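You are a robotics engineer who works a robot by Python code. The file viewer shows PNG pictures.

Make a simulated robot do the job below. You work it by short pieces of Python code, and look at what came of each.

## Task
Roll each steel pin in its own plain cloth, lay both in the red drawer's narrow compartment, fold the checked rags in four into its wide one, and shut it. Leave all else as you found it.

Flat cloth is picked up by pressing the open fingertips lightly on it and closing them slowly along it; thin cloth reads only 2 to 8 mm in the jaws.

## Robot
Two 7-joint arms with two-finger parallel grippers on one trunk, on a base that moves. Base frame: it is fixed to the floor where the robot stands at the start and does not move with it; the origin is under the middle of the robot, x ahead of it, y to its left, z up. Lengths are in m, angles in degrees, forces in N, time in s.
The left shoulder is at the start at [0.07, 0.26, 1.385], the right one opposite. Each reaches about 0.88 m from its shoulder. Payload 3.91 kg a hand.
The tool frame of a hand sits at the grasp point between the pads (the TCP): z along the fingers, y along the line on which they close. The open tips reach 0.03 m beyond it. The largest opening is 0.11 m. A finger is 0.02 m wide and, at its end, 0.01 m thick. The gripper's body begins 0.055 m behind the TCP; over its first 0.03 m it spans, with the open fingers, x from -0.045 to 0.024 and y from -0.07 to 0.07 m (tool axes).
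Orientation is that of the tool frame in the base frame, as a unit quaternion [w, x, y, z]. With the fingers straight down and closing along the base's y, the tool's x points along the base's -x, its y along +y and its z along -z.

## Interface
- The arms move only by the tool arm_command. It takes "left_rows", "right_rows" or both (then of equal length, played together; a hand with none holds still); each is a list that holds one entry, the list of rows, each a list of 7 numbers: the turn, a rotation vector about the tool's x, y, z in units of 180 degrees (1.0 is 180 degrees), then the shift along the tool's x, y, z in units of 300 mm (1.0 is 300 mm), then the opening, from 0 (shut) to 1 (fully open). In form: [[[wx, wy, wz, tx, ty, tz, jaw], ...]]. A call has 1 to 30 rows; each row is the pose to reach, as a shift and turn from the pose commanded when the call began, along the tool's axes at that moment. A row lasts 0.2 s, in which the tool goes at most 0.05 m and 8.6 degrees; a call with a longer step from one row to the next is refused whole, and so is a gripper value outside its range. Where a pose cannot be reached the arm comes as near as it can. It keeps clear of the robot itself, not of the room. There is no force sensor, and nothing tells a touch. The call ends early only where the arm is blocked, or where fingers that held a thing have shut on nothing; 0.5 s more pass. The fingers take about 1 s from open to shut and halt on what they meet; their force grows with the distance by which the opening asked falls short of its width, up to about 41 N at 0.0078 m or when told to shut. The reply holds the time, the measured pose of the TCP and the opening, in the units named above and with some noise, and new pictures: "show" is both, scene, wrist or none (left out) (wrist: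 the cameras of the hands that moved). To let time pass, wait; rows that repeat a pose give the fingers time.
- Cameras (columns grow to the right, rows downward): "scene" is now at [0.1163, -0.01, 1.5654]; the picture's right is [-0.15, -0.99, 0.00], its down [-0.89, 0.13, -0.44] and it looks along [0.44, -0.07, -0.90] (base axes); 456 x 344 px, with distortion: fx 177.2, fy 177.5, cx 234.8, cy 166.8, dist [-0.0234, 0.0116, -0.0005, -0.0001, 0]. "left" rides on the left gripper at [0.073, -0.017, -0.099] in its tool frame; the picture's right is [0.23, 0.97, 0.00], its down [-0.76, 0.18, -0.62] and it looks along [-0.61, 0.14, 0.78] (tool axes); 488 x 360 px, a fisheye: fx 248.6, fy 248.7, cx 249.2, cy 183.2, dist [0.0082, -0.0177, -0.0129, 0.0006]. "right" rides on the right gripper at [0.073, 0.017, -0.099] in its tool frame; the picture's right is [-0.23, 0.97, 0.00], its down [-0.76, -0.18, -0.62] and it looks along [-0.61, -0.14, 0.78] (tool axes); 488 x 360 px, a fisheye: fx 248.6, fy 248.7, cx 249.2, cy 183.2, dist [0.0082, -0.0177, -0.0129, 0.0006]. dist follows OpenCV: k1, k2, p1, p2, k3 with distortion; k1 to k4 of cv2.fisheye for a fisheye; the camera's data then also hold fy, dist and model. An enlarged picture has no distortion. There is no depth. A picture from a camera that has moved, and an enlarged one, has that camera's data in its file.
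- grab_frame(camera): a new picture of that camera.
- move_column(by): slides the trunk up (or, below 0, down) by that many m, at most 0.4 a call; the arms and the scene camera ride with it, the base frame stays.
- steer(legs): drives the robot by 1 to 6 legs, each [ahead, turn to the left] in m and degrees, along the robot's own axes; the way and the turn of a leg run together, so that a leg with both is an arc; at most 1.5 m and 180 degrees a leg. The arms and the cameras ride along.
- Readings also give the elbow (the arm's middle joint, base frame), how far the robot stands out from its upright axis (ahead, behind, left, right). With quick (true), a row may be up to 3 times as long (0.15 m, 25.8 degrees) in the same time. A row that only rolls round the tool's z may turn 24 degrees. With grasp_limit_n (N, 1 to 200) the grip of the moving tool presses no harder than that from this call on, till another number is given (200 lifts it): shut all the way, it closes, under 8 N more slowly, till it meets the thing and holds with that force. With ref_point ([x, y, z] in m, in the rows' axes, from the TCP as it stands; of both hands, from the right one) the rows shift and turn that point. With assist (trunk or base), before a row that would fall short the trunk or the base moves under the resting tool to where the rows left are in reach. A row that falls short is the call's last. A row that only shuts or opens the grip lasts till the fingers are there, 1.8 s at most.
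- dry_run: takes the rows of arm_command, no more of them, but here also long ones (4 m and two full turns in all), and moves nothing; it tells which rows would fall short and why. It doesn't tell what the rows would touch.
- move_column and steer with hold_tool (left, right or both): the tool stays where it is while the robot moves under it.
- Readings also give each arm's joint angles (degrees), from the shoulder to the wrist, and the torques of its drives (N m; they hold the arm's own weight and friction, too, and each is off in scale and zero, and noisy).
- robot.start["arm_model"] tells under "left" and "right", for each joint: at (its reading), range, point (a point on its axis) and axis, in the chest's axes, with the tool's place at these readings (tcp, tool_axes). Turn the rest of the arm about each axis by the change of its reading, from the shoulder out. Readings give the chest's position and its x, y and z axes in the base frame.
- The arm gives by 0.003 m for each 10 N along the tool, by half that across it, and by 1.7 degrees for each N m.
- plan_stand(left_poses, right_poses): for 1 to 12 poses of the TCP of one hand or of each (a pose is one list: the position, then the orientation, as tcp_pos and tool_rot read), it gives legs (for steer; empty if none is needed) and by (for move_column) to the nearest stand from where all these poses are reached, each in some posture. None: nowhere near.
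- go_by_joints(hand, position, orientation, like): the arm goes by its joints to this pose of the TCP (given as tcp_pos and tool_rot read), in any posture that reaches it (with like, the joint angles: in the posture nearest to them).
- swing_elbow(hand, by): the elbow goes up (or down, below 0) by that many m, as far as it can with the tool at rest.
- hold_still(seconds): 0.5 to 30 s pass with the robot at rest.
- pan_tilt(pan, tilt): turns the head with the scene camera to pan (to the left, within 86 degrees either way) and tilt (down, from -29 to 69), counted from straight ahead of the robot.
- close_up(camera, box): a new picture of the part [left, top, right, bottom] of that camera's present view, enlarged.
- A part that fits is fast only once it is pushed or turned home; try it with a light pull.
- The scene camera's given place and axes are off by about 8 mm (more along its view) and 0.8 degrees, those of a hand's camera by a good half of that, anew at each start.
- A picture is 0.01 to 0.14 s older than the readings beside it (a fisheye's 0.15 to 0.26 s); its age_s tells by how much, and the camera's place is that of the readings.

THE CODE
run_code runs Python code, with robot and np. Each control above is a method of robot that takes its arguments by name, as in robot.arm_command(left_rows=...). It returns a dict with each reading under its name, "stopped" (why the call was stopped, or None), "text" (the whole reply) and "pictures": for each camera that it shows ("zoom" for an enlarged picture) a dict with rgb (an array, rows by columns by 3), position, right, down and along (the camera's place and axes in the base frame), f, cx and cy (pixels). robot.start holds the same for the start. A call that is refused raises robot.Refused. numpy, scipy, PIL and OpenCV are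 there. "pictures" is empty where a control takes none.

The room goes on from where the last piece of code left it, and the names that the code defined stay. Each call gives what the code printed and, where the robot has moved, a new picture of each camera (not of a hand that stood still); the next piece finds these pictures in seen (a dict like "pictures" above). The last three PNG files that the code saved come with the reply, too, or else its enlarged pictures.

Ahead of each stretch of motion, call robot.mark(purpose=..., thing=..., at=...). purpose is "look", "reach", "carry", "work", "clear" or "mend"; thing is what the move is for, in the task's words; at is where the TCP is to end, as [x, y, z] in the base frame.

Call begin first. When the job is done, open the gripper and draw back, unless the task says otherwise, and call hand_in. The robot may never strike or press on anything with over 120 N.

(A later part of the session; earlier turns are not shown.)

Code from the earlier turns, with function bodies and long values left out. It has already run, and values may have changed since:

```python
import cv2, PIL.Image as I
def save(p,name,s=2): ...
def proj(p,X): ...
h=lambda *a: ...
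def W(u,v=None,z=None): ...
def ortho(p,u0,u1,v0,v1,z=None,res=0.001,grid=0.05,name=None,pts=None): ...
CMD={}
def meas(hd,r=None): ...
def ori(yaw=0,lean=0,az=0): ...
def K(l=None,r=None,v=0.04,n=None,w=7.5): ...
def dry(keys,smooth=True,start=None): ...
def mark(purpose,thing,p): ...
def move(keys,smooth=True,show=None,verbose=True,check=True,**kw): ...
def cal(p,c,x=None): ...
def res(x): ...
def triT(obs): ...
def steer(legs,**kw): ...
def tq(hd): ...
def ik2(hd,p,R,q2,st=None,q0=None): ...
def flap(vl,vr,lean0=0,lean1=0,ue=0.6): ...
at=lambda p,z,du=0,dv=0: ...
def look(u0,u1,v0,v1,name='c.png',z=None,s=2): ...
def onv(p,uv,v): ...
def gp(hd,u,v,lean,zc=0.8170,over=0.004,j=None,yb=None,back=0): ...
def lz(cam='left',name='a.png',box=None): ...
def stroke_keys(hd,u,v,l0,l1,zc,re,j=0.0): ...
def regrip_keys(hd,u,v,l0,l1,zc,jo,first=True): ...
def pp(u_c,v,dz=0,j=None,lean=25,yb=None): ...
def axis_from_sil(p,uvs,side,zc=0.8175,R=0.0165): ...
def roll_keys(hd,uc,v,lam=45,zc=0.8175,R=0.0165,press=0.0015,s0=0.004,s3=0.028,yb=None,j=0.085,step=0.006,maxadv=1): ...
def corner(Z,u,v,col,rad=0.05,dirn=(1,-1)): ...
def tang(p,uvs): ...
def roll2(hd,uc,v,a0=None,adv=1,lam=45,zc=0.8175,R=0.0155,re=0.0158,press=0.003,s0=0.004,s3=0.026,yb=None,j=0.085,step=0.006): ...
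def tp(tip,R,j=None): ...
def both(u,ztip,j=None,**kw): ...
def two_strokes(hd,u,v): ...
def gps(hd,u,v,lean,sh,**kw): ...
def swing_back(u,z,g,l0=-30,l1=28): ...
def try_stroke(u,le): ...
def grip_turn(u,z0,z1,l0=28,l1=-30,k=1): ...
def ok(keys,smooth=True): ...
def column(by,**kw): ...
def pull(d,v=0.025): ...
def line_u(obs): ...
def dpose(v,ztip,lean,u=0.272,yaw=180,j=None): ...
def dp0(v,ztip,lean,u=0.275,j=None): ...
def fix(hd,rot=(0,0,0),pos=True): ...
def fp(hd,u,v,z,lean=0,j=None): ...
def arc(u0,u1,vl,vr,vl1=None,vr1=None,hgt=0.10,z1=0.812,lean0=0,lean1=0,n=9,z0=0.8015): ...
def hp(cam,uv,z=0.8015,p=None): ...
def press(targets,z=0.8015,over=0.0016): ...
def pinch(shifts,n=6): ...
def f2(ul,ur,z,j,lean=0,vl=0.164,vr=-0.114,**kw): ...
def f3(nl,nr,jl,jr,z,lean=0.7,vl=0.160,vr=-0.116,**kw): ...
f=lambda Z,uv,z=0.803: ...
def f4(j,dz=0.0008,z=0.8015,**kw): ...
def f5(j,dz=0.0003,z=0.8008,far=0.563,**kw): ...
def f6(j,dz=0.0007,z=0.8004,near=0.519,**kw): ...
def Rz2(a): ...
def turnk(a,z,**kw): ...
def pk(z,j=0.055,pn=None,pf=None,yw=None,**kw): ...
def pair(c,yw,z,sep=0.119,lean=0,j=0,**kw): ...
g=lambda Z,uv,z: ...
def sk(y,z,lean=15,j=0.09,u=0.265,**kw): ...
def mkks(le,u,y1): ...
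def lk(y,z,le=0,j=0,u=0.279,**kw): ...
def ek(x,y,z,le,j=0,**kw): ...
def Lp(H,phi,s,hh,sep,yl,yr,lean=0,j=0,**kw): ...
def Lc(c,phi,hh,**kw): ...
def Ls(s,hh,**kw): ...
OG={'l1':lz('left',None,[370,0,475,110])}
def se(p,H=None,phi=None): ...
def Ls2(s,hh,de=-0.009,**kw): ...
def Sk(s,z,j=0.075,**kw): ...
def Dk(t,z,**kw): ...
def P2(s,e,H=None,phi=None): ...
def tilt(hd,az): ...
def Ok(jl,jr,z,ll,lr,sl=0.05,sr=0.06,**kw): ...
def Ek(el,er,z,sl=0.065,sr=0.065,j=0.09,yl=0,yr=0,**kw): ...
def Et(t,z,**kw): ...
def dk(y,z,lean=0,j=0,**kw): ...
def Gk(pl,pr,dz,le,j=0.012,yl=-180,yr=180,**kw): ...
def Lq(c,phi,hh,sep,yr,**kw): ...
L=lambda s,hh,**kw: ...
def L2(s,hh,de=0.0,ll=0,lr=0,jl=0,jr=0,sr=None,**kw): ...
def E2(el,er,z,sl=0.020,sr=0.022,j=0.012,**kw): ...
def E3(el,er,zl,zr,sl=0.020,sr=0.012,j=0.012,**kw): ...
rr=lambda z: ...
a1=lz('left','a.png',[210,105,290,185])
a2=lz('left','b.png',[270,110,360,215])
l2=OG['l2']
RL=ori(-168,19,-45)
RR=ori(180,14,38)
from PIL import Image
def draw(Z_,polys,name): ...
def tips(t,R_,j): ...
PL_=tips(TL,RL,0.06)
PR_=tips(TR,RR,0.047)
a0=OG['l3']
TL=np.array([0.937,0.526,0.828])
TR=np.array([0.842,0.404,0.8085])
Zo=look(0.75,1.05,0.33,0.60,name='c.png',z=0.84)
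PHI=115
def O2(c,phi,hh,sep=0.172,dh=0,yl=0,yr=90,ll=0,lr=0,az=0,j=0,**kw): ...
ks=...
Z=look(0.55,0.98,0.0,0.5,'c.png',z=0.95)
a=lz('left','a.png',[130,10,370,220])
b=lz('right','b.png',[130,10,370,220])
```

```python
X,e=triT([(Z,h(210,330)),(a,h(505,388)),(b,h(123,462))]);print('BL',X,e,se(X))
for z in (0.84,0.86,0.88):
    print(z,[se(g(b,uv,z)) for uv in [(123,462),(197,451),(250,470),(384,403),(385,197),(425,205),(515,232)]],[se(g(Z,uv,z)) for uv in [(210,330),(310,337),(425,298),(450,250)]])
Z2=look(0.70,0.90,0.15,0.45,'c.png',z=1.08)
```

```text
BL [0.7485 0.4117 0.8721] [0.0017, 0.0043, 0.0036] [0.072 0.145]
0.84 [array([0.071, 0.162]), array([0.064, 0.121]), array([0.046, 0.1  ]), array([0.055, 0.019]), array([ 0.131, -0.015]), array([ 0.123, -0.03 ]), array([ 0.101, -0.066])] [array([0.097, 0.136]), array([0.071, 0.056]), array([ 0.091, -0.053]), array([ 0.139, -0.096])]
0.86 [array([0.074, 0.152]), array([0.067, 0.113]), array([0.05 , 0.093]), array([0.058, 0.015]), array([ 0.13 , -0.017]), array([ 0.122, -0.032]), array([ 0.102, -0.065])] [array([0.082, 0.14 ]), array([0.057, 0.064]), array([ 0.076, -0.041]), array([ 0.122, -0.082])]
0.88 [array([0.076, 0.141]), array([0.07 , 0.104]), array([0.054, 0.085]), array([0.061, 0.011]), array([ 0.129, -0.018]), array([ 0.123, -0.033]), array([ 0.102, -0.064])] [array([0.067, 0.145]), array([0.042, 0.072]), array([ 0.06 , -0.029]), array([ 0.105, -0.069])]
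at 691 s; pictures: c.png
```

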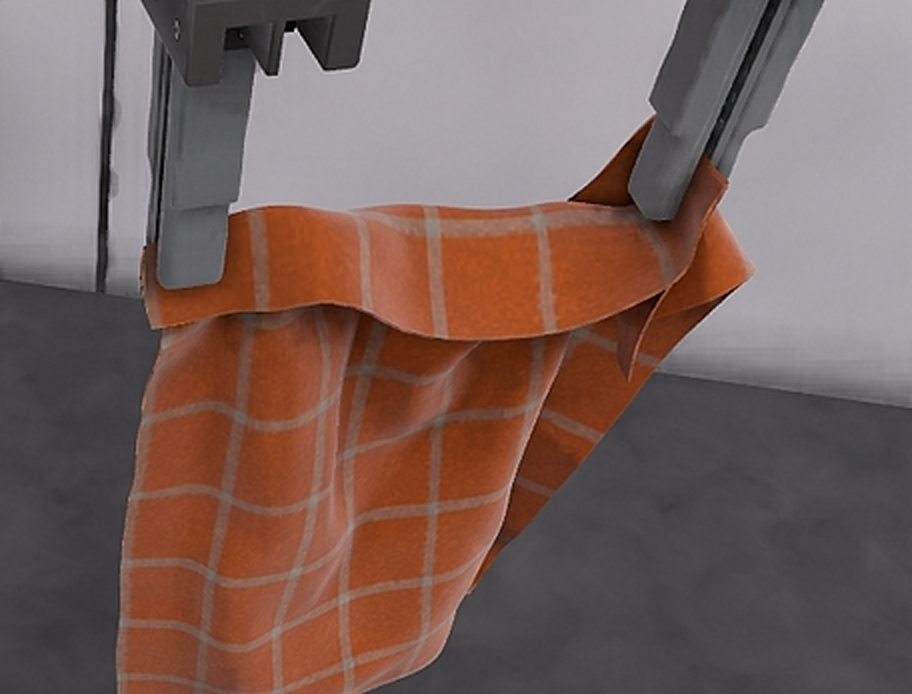

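```python
ks=[O2(P2(0.045,0.045),PHI,0.268,sep=0.18,yr=65,v=0.025),O2(P2(0.0,0.055),PHI,0.238,sep=0.182,yr=60,v=0.025),O2(P2(-0.08,0.068),PHI,0.17,sep=0.182,yr=60,v=0.03),O2(P2(-0.15,0.074),PHI,0.09,sep=0.182,yr=60,yl=-4,v=0.03),O2(P2(-0.195,0.075),PHI,0.025,sep=0.182,yr=60,yl=-6,v=0.03)]
dry(ks)
mark('work','orange checked rag: spread it flat',ks[-1]['left'][0])
move(ks)
Z=look(0.45,0.92,0.0,0.5,'c.png',z=0.81)
a=lz('left','a.png',[200,20,488,260]);b=lz('right','b.png',[0,0,360,240])
```

```text
dry 17 : every row is in reach
 left: p[0.498  0.3181 0.855 ] err[-0.1  0.1 -0.5] 0.3deg gap 0.0025 q[94.6, -15.5, -115.0, 120.5, -64.8, -9.2, 151.9] el[0.64 0.48 1.22]
 right: p[0.5773 0.152  0.8539] err[ 2.2 -1.1 -1.6] 0.4deg gap 0.0025 q[96.2, 23.7, -123.0, 131.7, -62.5, -15.5, 17.3] el[ 0.64 -0.05  1.23]
 t 695.2 stand [0.2119 0.342  0.0761 1.2079]
at 695 s; pictures: scene, right, left, c.png, a.png, b.png
```

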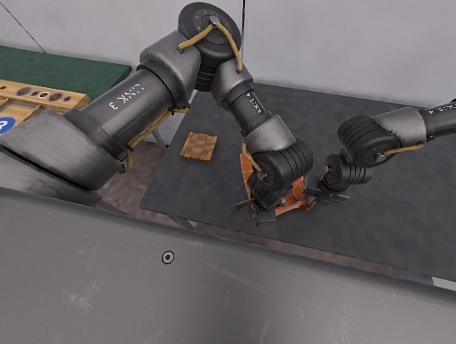

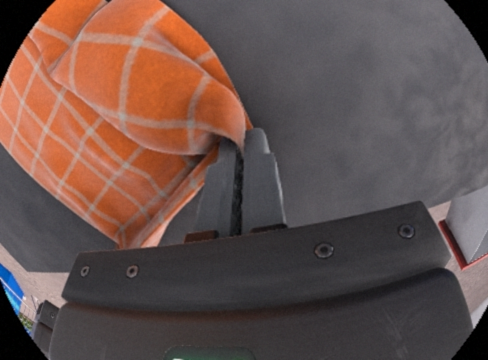

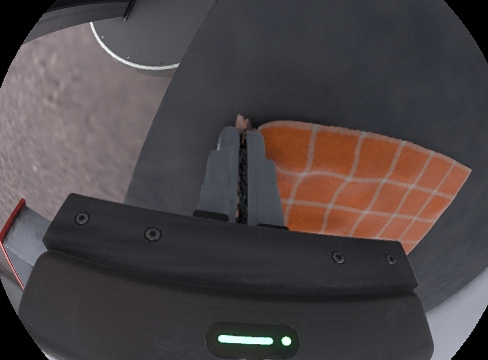

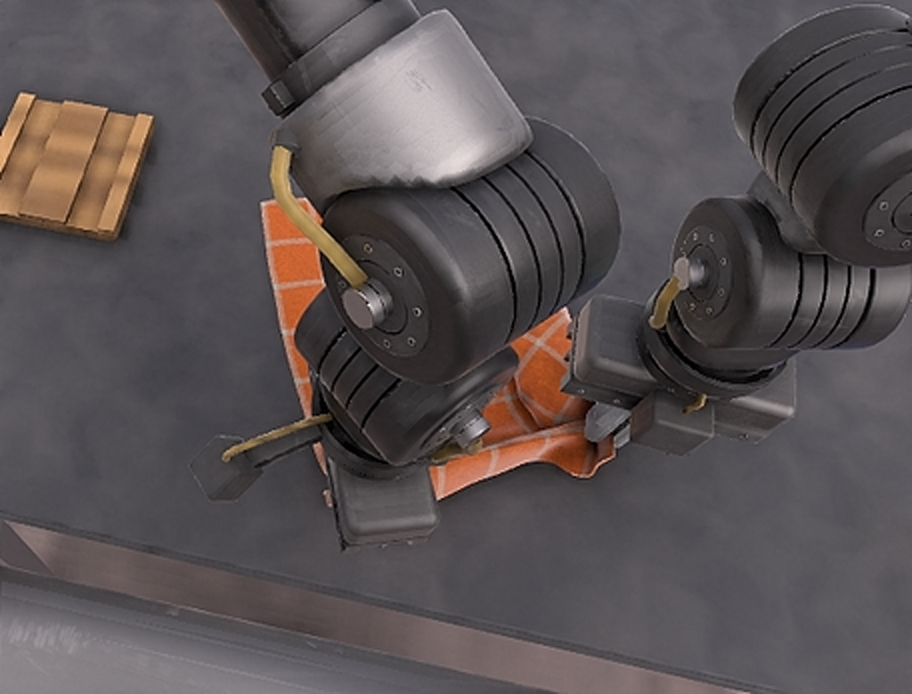

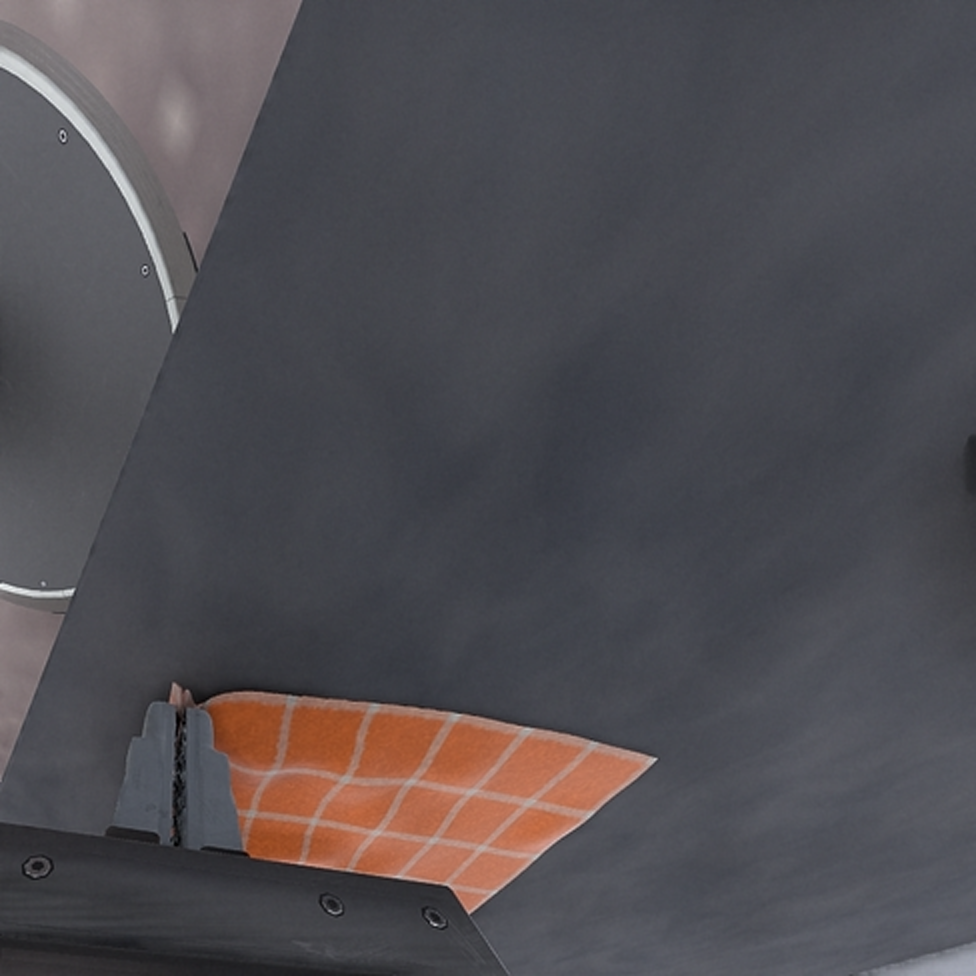

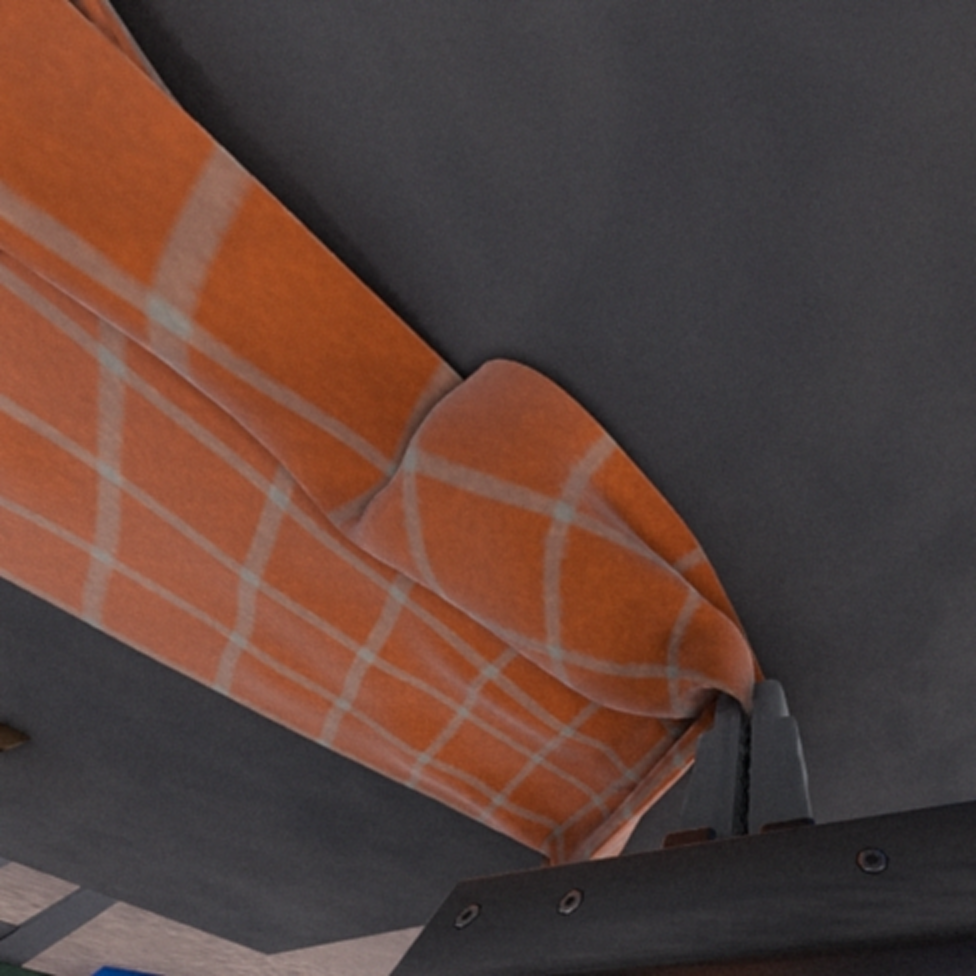

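```python
p=robot.grab_frame(camera='right')['pictures']['right'];save(p,'b.png',2)
pr=cal(p,'right') if False else p
ortho([b],0.55,0.85,0.10,0.45,z=0.81,res=0.0005,name='c.png');
print(g(a,(657,758),0.802),se(g(a,(657,758),0.802)))
```

```text
[0.725 0.42  0.802] [0.054 0.163]
at 695 s; pictures: b.png, c.png
```

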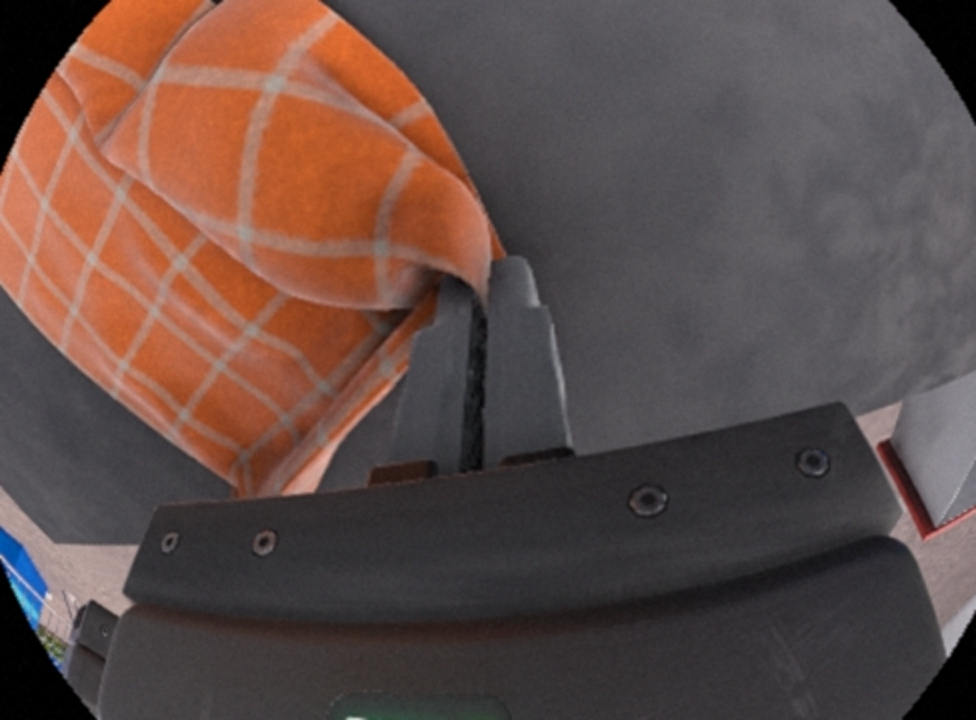

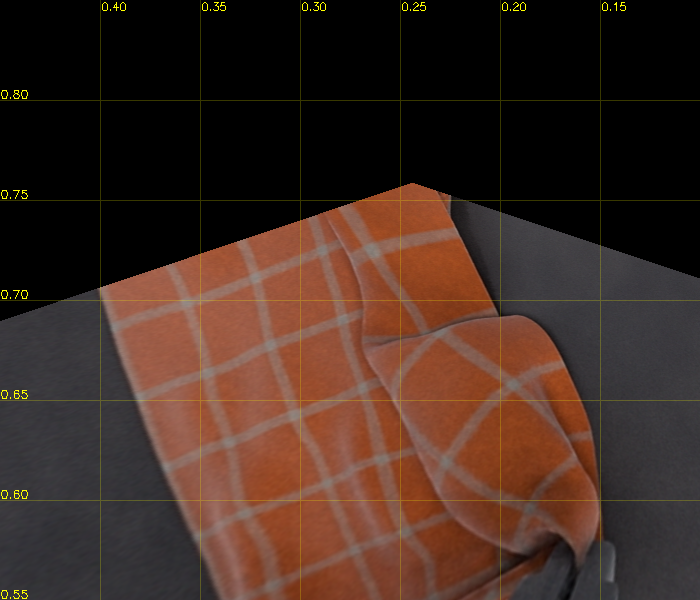

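```python
mark('clear','orange checked rag',(0.50,0.32,0.90))
k0=O2(P2(-0.203,0.075),PHI,0.02,sep=0.182,yr=60,yl=-6,j=0.03,n=3)
k1=O2(P2(-0.19,0.07),PHI,0.075,sep=0.19,yr=52,yl=-5,j=0.04,w=8.3)
move([k0],verbose=False)
k2=K(l=tp((*P2(0.02,0.145),0.845),ori(PHI-180),0.044),r=tp((*P2(0.01,-0.035),0.86),ori(PHI),0.044),w=8.3)
mark('reach','orange checked rag',k2['left'][0])
move([k1,k2])
Z=look(0.45,0.92,0.05,0.5,'c.png',z=0.81)
a=lz('left','a.png',[130,20,370,230]);b=lz('right','b.png',[130,20,370,230])
```

```text
left: p[0.7017 0.3902 0.8742] err[-0.1  0.3 -0.8] 0.1deg gap 0.0437 q[98.7, 2.9, -119.1, 95.8, -60.6, 5.9, 117.1] el[0.66 0.6  1.25]
 right: p[0.7702 0.2219 0.89  ] err[ 1.3 -0.6  0. ] 0.3deg gap 0.0431 q[98.0, 11.6, -116.8, 86.1, -65.2, 9.2, 49.8] el[0.66 0.03 1.25]
 t 699.1 stand [0.2116 0.3418 0.0658 1.2082]
at 699 s; pictures: scene, right, left, c.png, a.png, b.png
```

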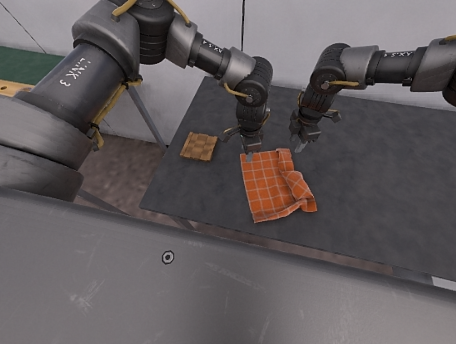

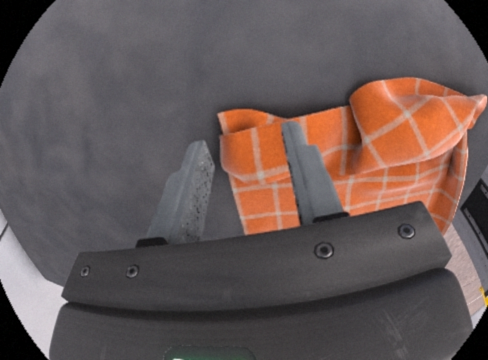

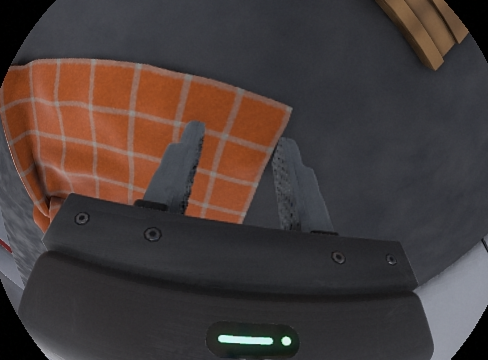

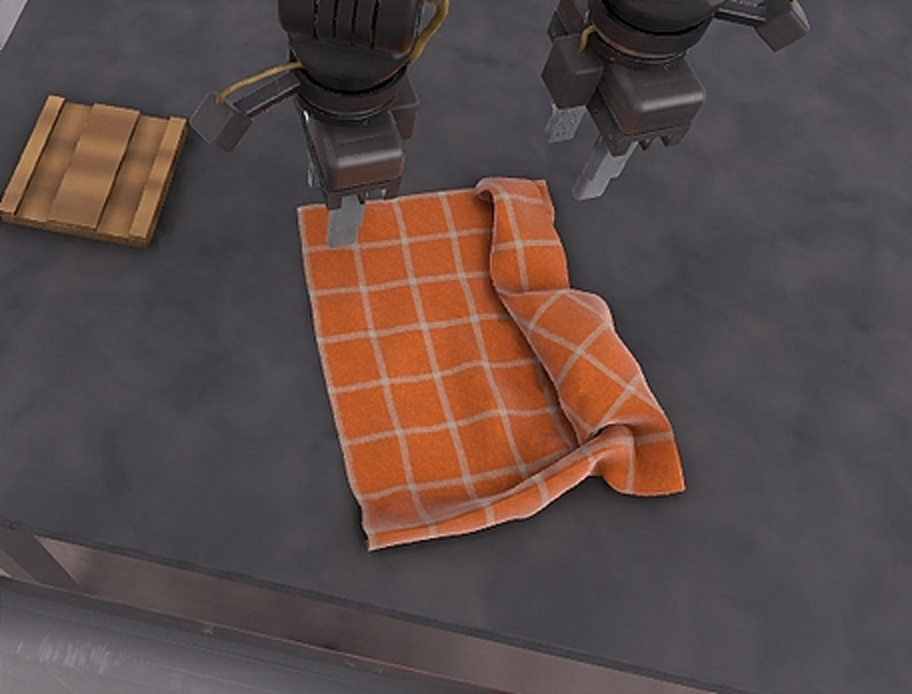

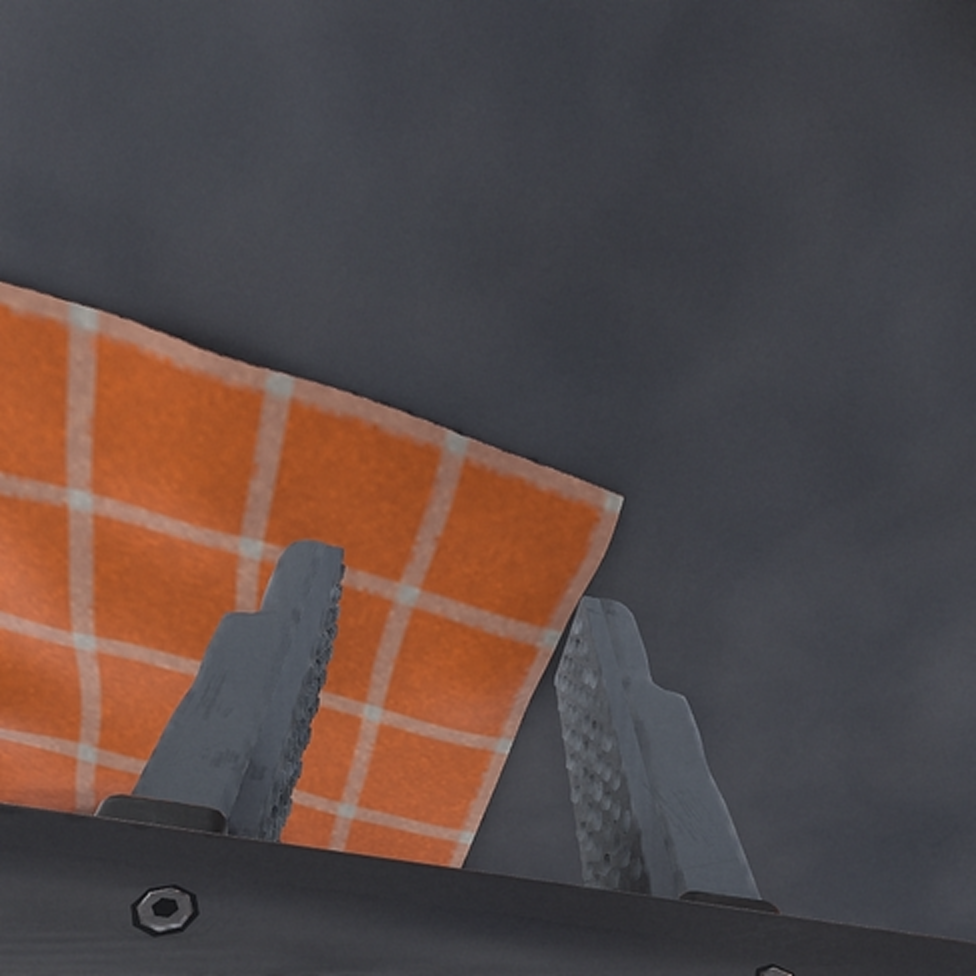

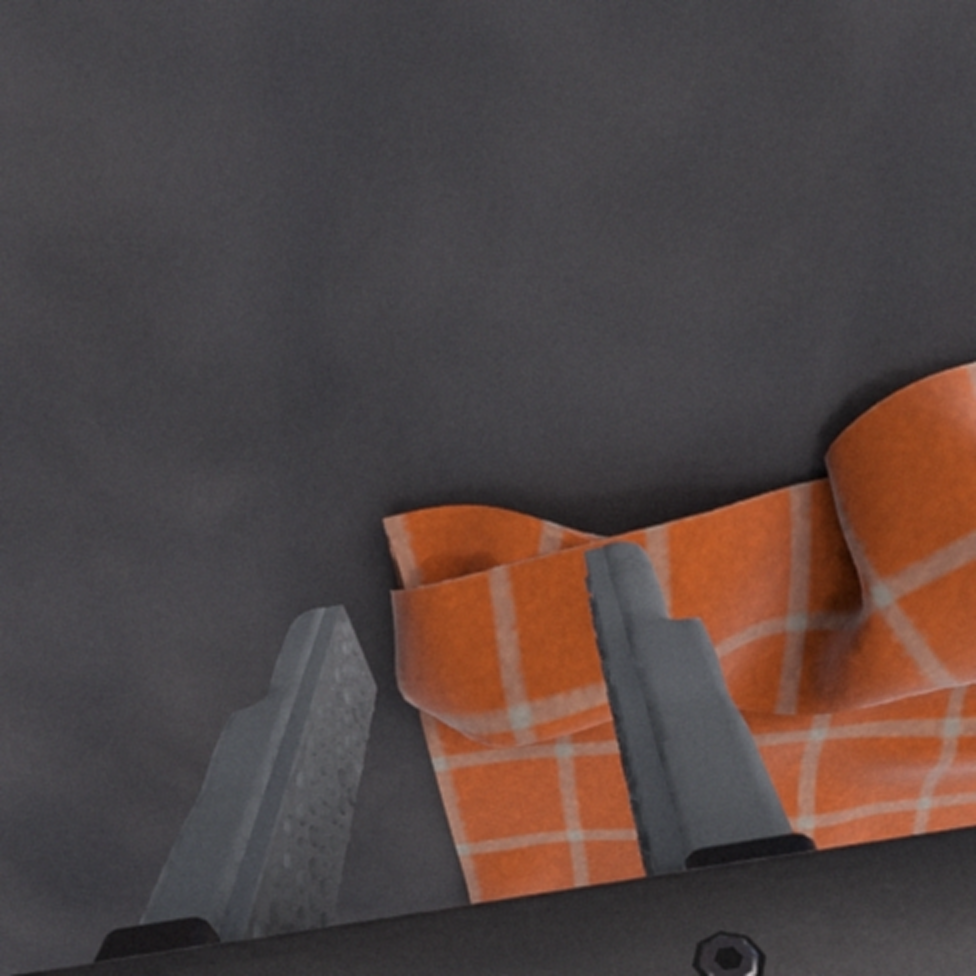

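```python
Zc=look(0.70,0.80,0.21,0.33,'c.png',z=0.81)
b1=lz('right','b.png',[205,100,295,200])
print('PP',g(a,(624,498),.802),se(g(a,(624,498),.802)),[se(g(a,uv,.802)) for uv in [(455,433),(282,373),(558,638),(512,748),(473,838)]])
for nm,o in [('corner',[(Z,h(548,192)),(b,h(391,590))]),('lowfold',[(Z,h(545,181)),(b,h(384,518))]),('x',[(Z,h(518,243)),(b,h(519,718))]),('n1',[(Z,h(558,242)),(b,h(498,567))])]:
    X,e=triT(o);print(nm,X,e,se(X))
print([se(g(b,uv,.802)) for uv in [(436,765),(458,850)]])
```

```text
PP [0.726 0.419 0.802] [0.054 0.161] [array([0.014, 0.167]), array([-0.024,  0.171]), array([0.05 , 0.122]), array([0.048, 0.084]), array([0.044, 0.045])]
corner [0.7821 0.2317 0.8206] [0.0102, 0.0102] [ 0.026 -0.032]
lowfold [0.7928 0.2269 0.8089] [0.001, 0.001] [ 0.034 -0.041]
x [0.7382 0.2563 0.8185] [0.0188, 0.0188] [-0.004  0.009]
n1 [0.7527 0.2229 0.8037] [0.0169, 0.0169] [-0.004 -0.028]
[array([0.046, 0.044]), array([0.049, 0.083])]
at 699 s; pictures: c.png, b.png
```

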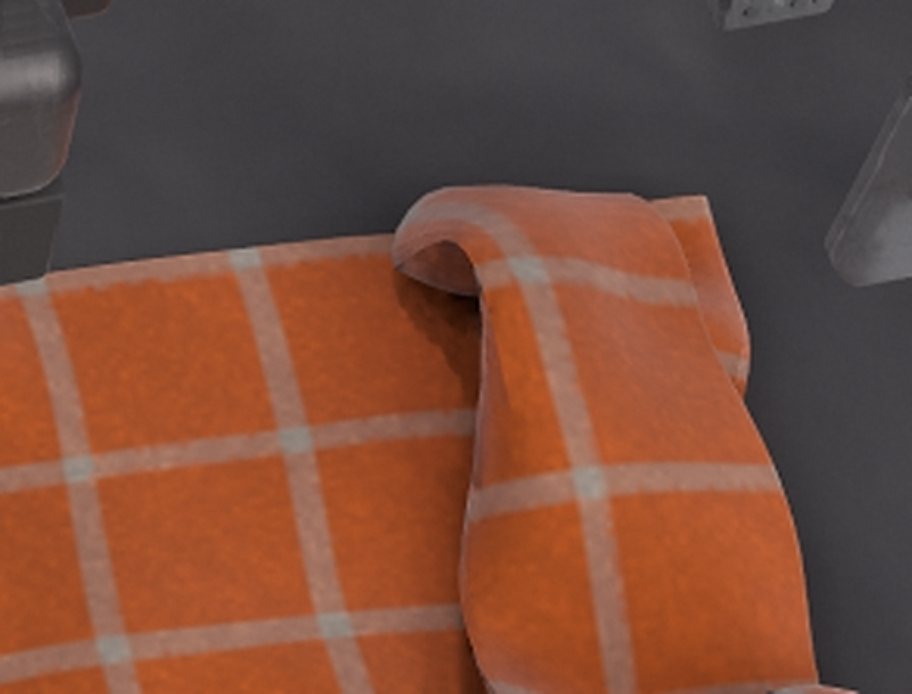

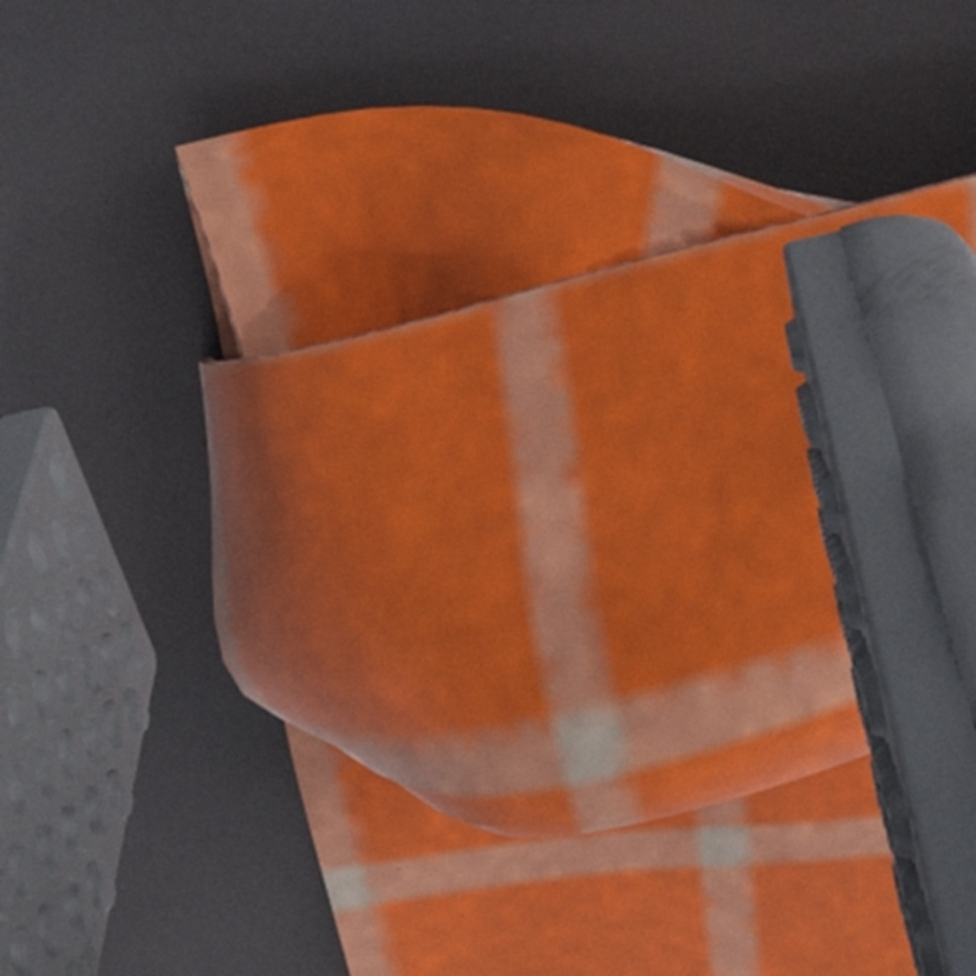

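```python
for nm,o in [('corner',[(Zc,h(632,195)),(b1,h(201,362))]),('lowfold',[(Zc,h(706,197)),(b1,h(176,148))]),('x',[(Zc,h(530,268)),(b1,h(592,752))]),('n1',[(Zc,h(696,292)),(b1,h(522,294))]),('n2',[(Zc,h(776,478)),(b,h(655,528))]),('low1',[(Zc,h(745,365)),(b1,h(688,165))]),('xfar',[(Zc,h(410,225)),(b1,h(240,690))])]:
    X,e=triT(o);print(nm,X,e,se(X))
```

```text
corner [0.788  0.242  0.8143] [0.0018, 0.0018] [ 0.036 -0.025]
lowfold [0.7932 0.2272 0.8093] [0.0007, 0.0007] [ 0.034 -0.041]
x [0.752  0.2614 0.8342] [0.0006, 0.0006] [0.011 0.007]
n1 [0.7646 0.2298 0.8186] [0.0005, 0.0005] [ 0.009 -0.027]
n2 [0.7303 0.2138 0.8162] [0.0006, 0.0006] [-0.029 -0.027]
low1 [0.7539 0.2192 0.8139] [0.0, 0.0] [-0.005 -0.032]
xfar [0.7798 0.2795 0.8063] [0.0025, 0.0025] [0.044 0.012]
at 699 s; pictures: none, as the robot has not moved
```

```python
PL=P2(0.024,0.147);PR=P2(0.008,-0.010)
move([K(l=tp((*PL,0.812),ori(-70),0.044),r=tp((*PR,0.84),ori(PHI),0.02),n=3),K(l=tp((*PL,0.808),ori(-70),0.044),r=tp((*PR,0.81),ori(PHI),0.02),n=2)],verbose=False)
press({'left':PL,'right':PR},z=0.8015,over=0.0016)
pinch({'left':(0,0,0)},n=8)
mark('work','orange checked rag: draw the corner out',(*P2(0.004,-0.11),0.83))
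zr=CMD['right'][0][2]
move([K(r=(np.r_[P2(0.004,-0.108),zr],),v=0.014)],check=False)
Z=look(0.60,0.92,0.08,0.46,'c.png',z=0.81)
a=lz('left','a.png',[130,20,370,230]);b=lz('right','b.png',[130,20,370,230])
```

```text
give {'left': 2.1, 'right': 3.4}
gap {'left': 0.0022}
 left: p[0.7044 0.394  0.8319] err[-0.2  0.6  0.6] 0.3deg gap 0.0022 q[94.1, 2.2, -121.9, 92.0, -58.0, 3.0, 109.5] el[0.66 0.59 1.22]
 right: p[0.7966 0.1542 0.8317] err[2.3 0.4 1.5] 0.5deg gap 0.0201 q[93.1, 16.2, -123.1, 78.4, -58.5, 8.9, 38.7] el[0.65 0.   1.21]
 t 707.6 stand [0.2111 0.3424 0.071  1.2085]
at 708 s; pictures: scene, right, left, c.png, a.png, b.png
```

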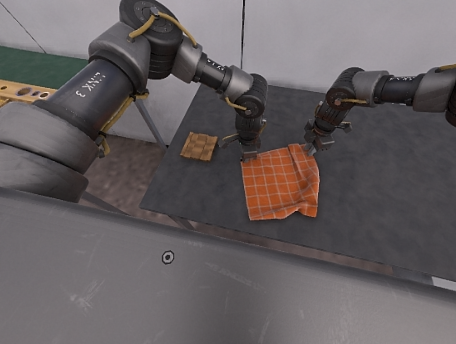

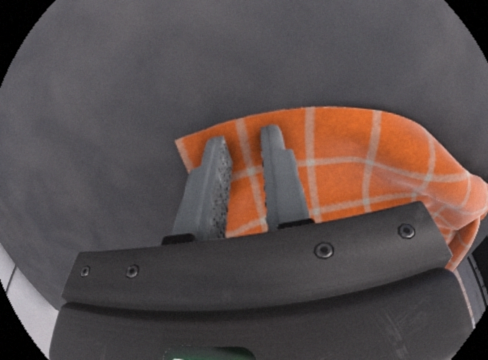

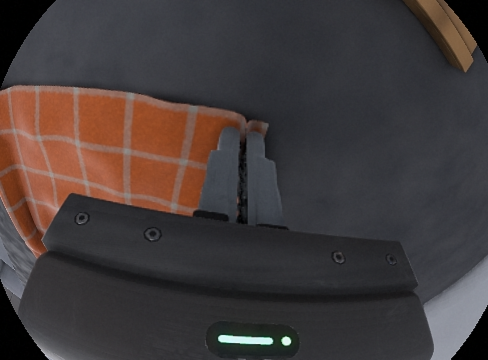

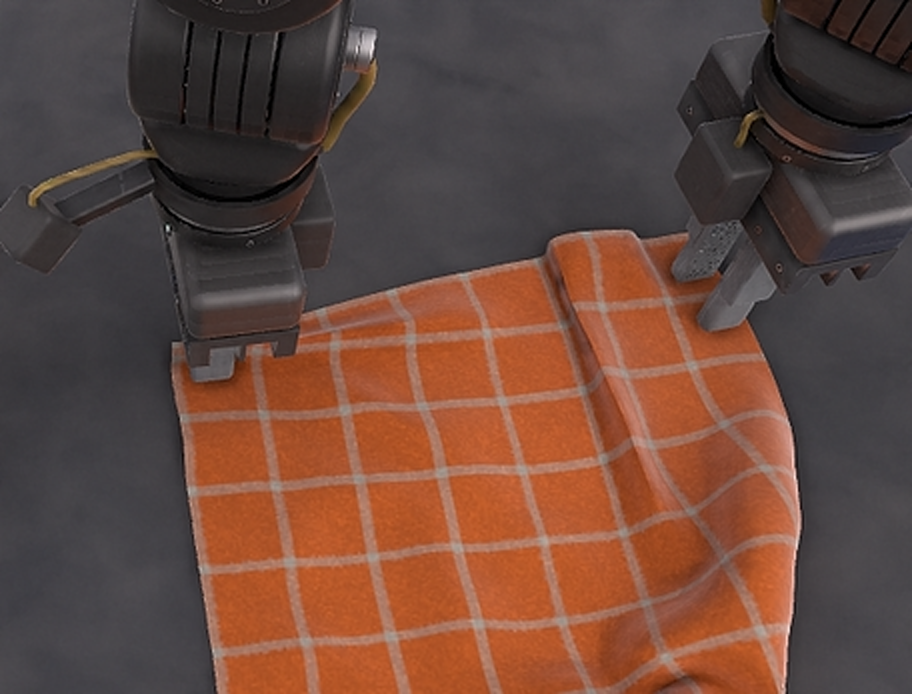

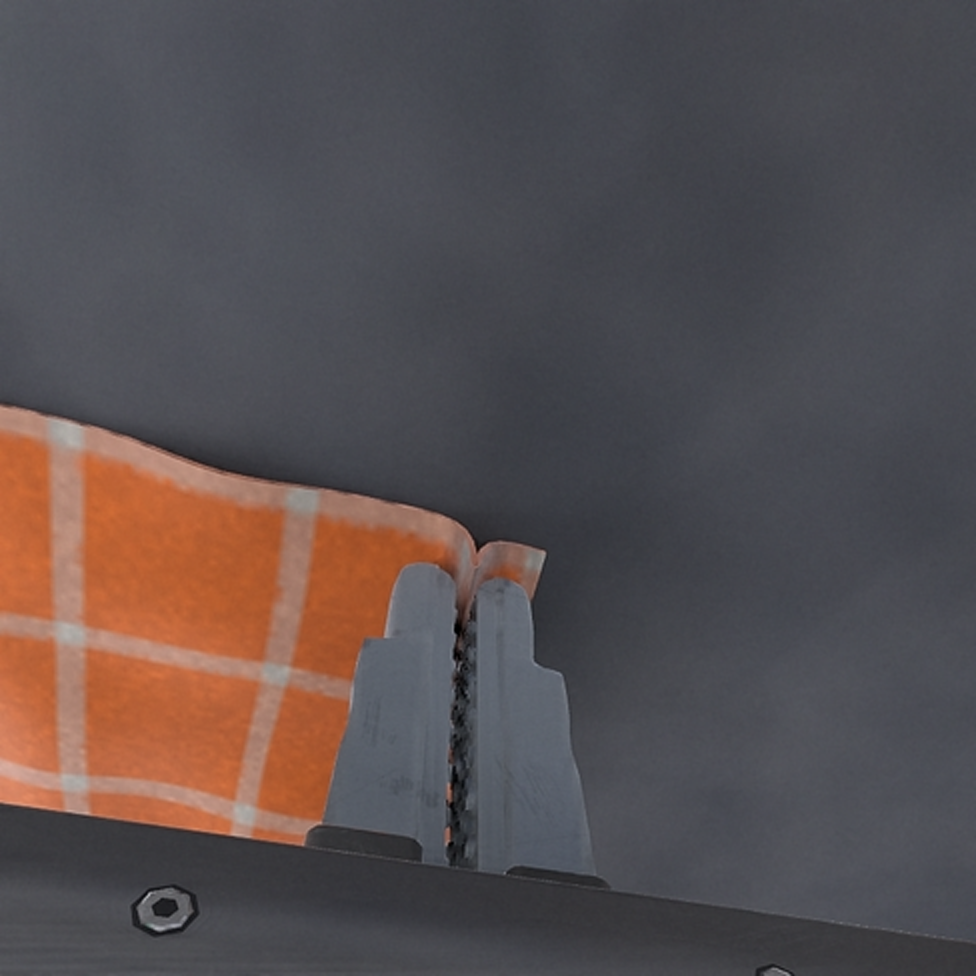

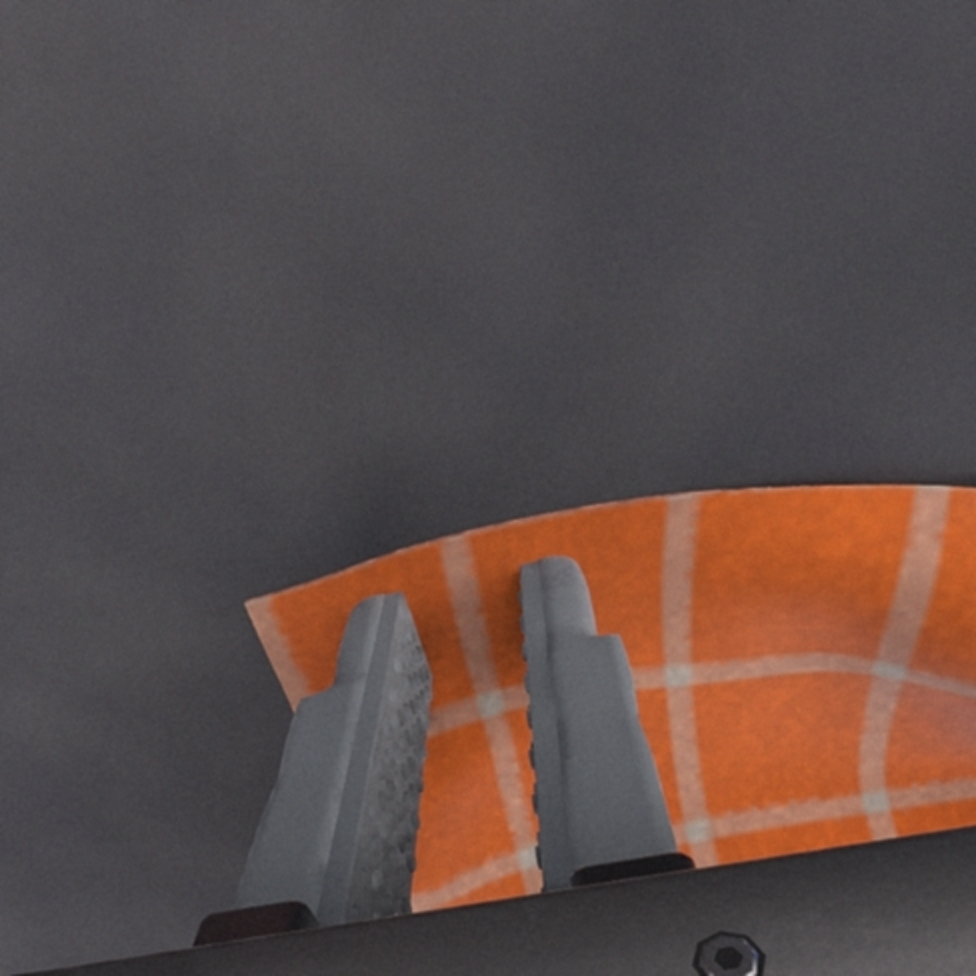

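```python
pts=[se(g(b,uv,.802)) for uv in [(246,603),(297,706),(455,537),(682,494),(489,703)]];print(pts)
print('left',[se(g(a,uv,.802)) for uv in [(546,551),(304,490),(276,675)]],se(meas('left')[0]),se(meas('right')[0]))
```

```text
[array([ 0.048, -0.122]), array([ 0.048, -0.098]), array([ 0.007, -0.126]), array([-0.033, -0.125]), array([ 0.009, -0.089])]
left [array([0.038, 0.164]), array([-0.006,  0.169]), array([-0.012,  0.13 ])] [0.024 0.148] [ 0.006 -0.109]
at 708 s; pictures: none, as the robot has not moved
```

```python
PR=P2(0.0195,-0.107)
mark('reach','orange checked rag',(*PR,0.832))
move([K(r=tp((*P2(0.004,-0.107),0.808),ori(PHI),0.02),n=1),K(r=tp((*PR,0.808),ori(PHI),0.044),n=3)],smooth=False,verbose=False)
press({'right':PR},z=0.8015,over=0.0018)
pinch({'right':(0,0,0)},n=8)
b=lz('right','b.png',[130,20,370,230])
SEP=0.272
c0=(PL+PR)/2;print(se(c0),np.linalg.norm(PL-PR))
H2=np.array([0.745,0.25])
ks=[Lp(c0,115,0.0,0.05,0.262,-183,0),Lp(c0,116,0.005,0.17,SEP,-180,0),Lp(H2,118,0.04,0.285,SEP,-180,0)]
L=lambda s,hh,**kw:Lp(H2,118,s,hh,SEP,-180,0,**kw)
dry(ks+[L(0.018,0.267,v=0.02),L(-0.03,0.235,v=0.025),L(-0.10,0.176,v=0.03),L(-0.162,0.122,v=0.03)])
```

```text
give {'right': 2.0}
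gap {'right': 0.0022}
[0.022 0.02 ] 0.2540398590772715
dry 22 : every row is in reach
at 713 s; pictures: scene, right, b.png
```

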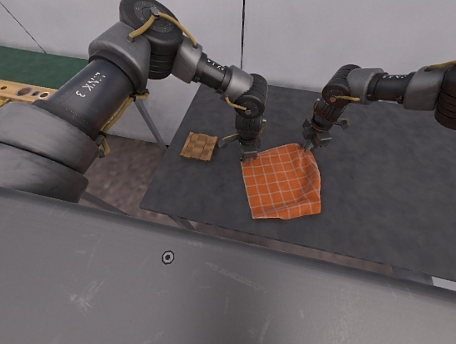

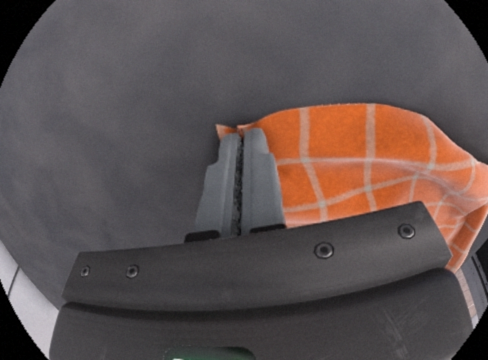

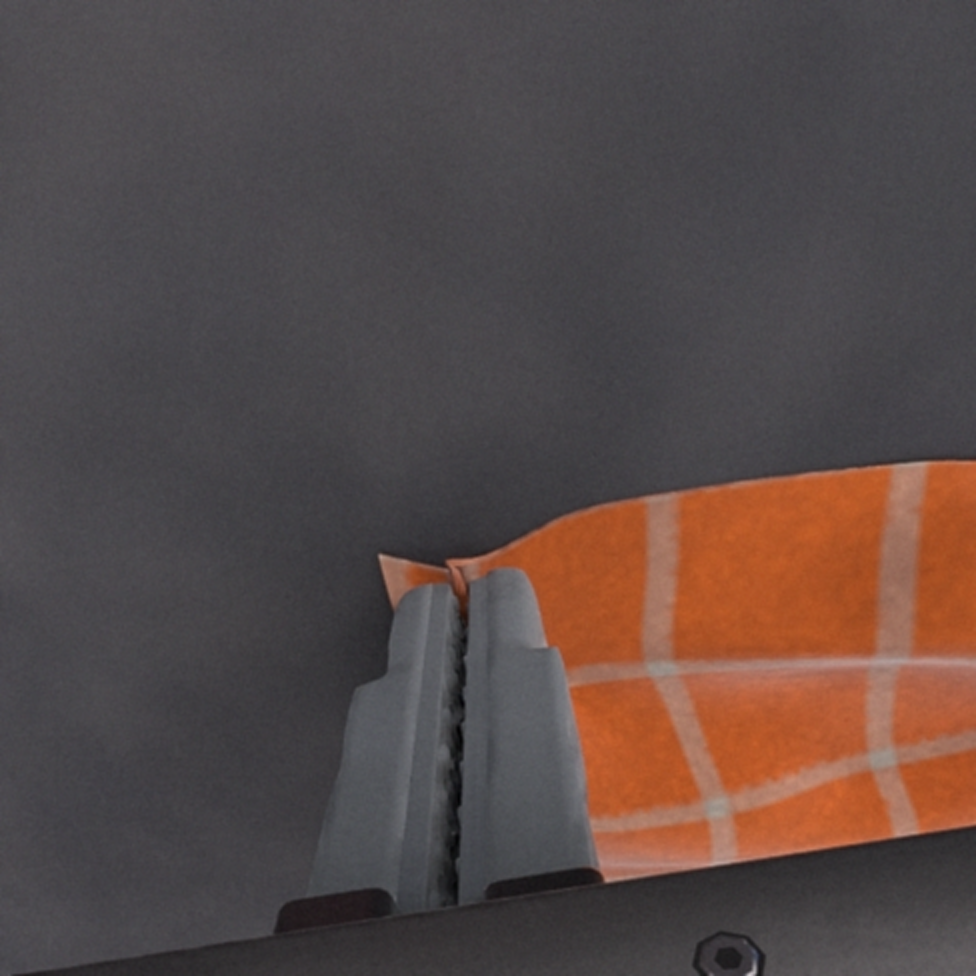

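```python
HH=H2;PHI=118;SEP=0.275
ks=[Lp(c0,115,0.0,0.03,0.272,-183,0,n=3),Lp(c0,116,0.0,0.16,SEP,-180,0),Lp(HH,PHI,0.04,0.287,SEP,-180,0)]
mark('work','orange checked rag: lift by two corners',ks[-1]['left'][0])
move(ks)
Z=look(0.68,0.88,0.10,0.44,'c.png',z=1.0)
Zl=lz('left','a.png',[190,20,310,140]);Zr=lz('right','b.png',[190,30,310,150])
```

```text
left: p[0.7159 0.3917 1.1174] err[ 0.1  1.5 -0.1] 0.5deg gap 0.0022 q[126.0, 5.2, -111.4, 94.7, -68.7, 34.0, 117.2] el[0.59 0.61 1.42]
 right: p[0.8456 0.1477 1.1175] err[0.7 0.4 0. ] 0.4deg gap 0.0022 q[122.1, 9.1, -129.0, 65.3, -73.4, 42.3, 23.3] el[0.61 0.05 1.39]
 t 715.9 stand [0.2122 0.3426 0.071  1.208 ]
at 719 s; pictures: scene, right, left, c.png, a.png, b.png
```

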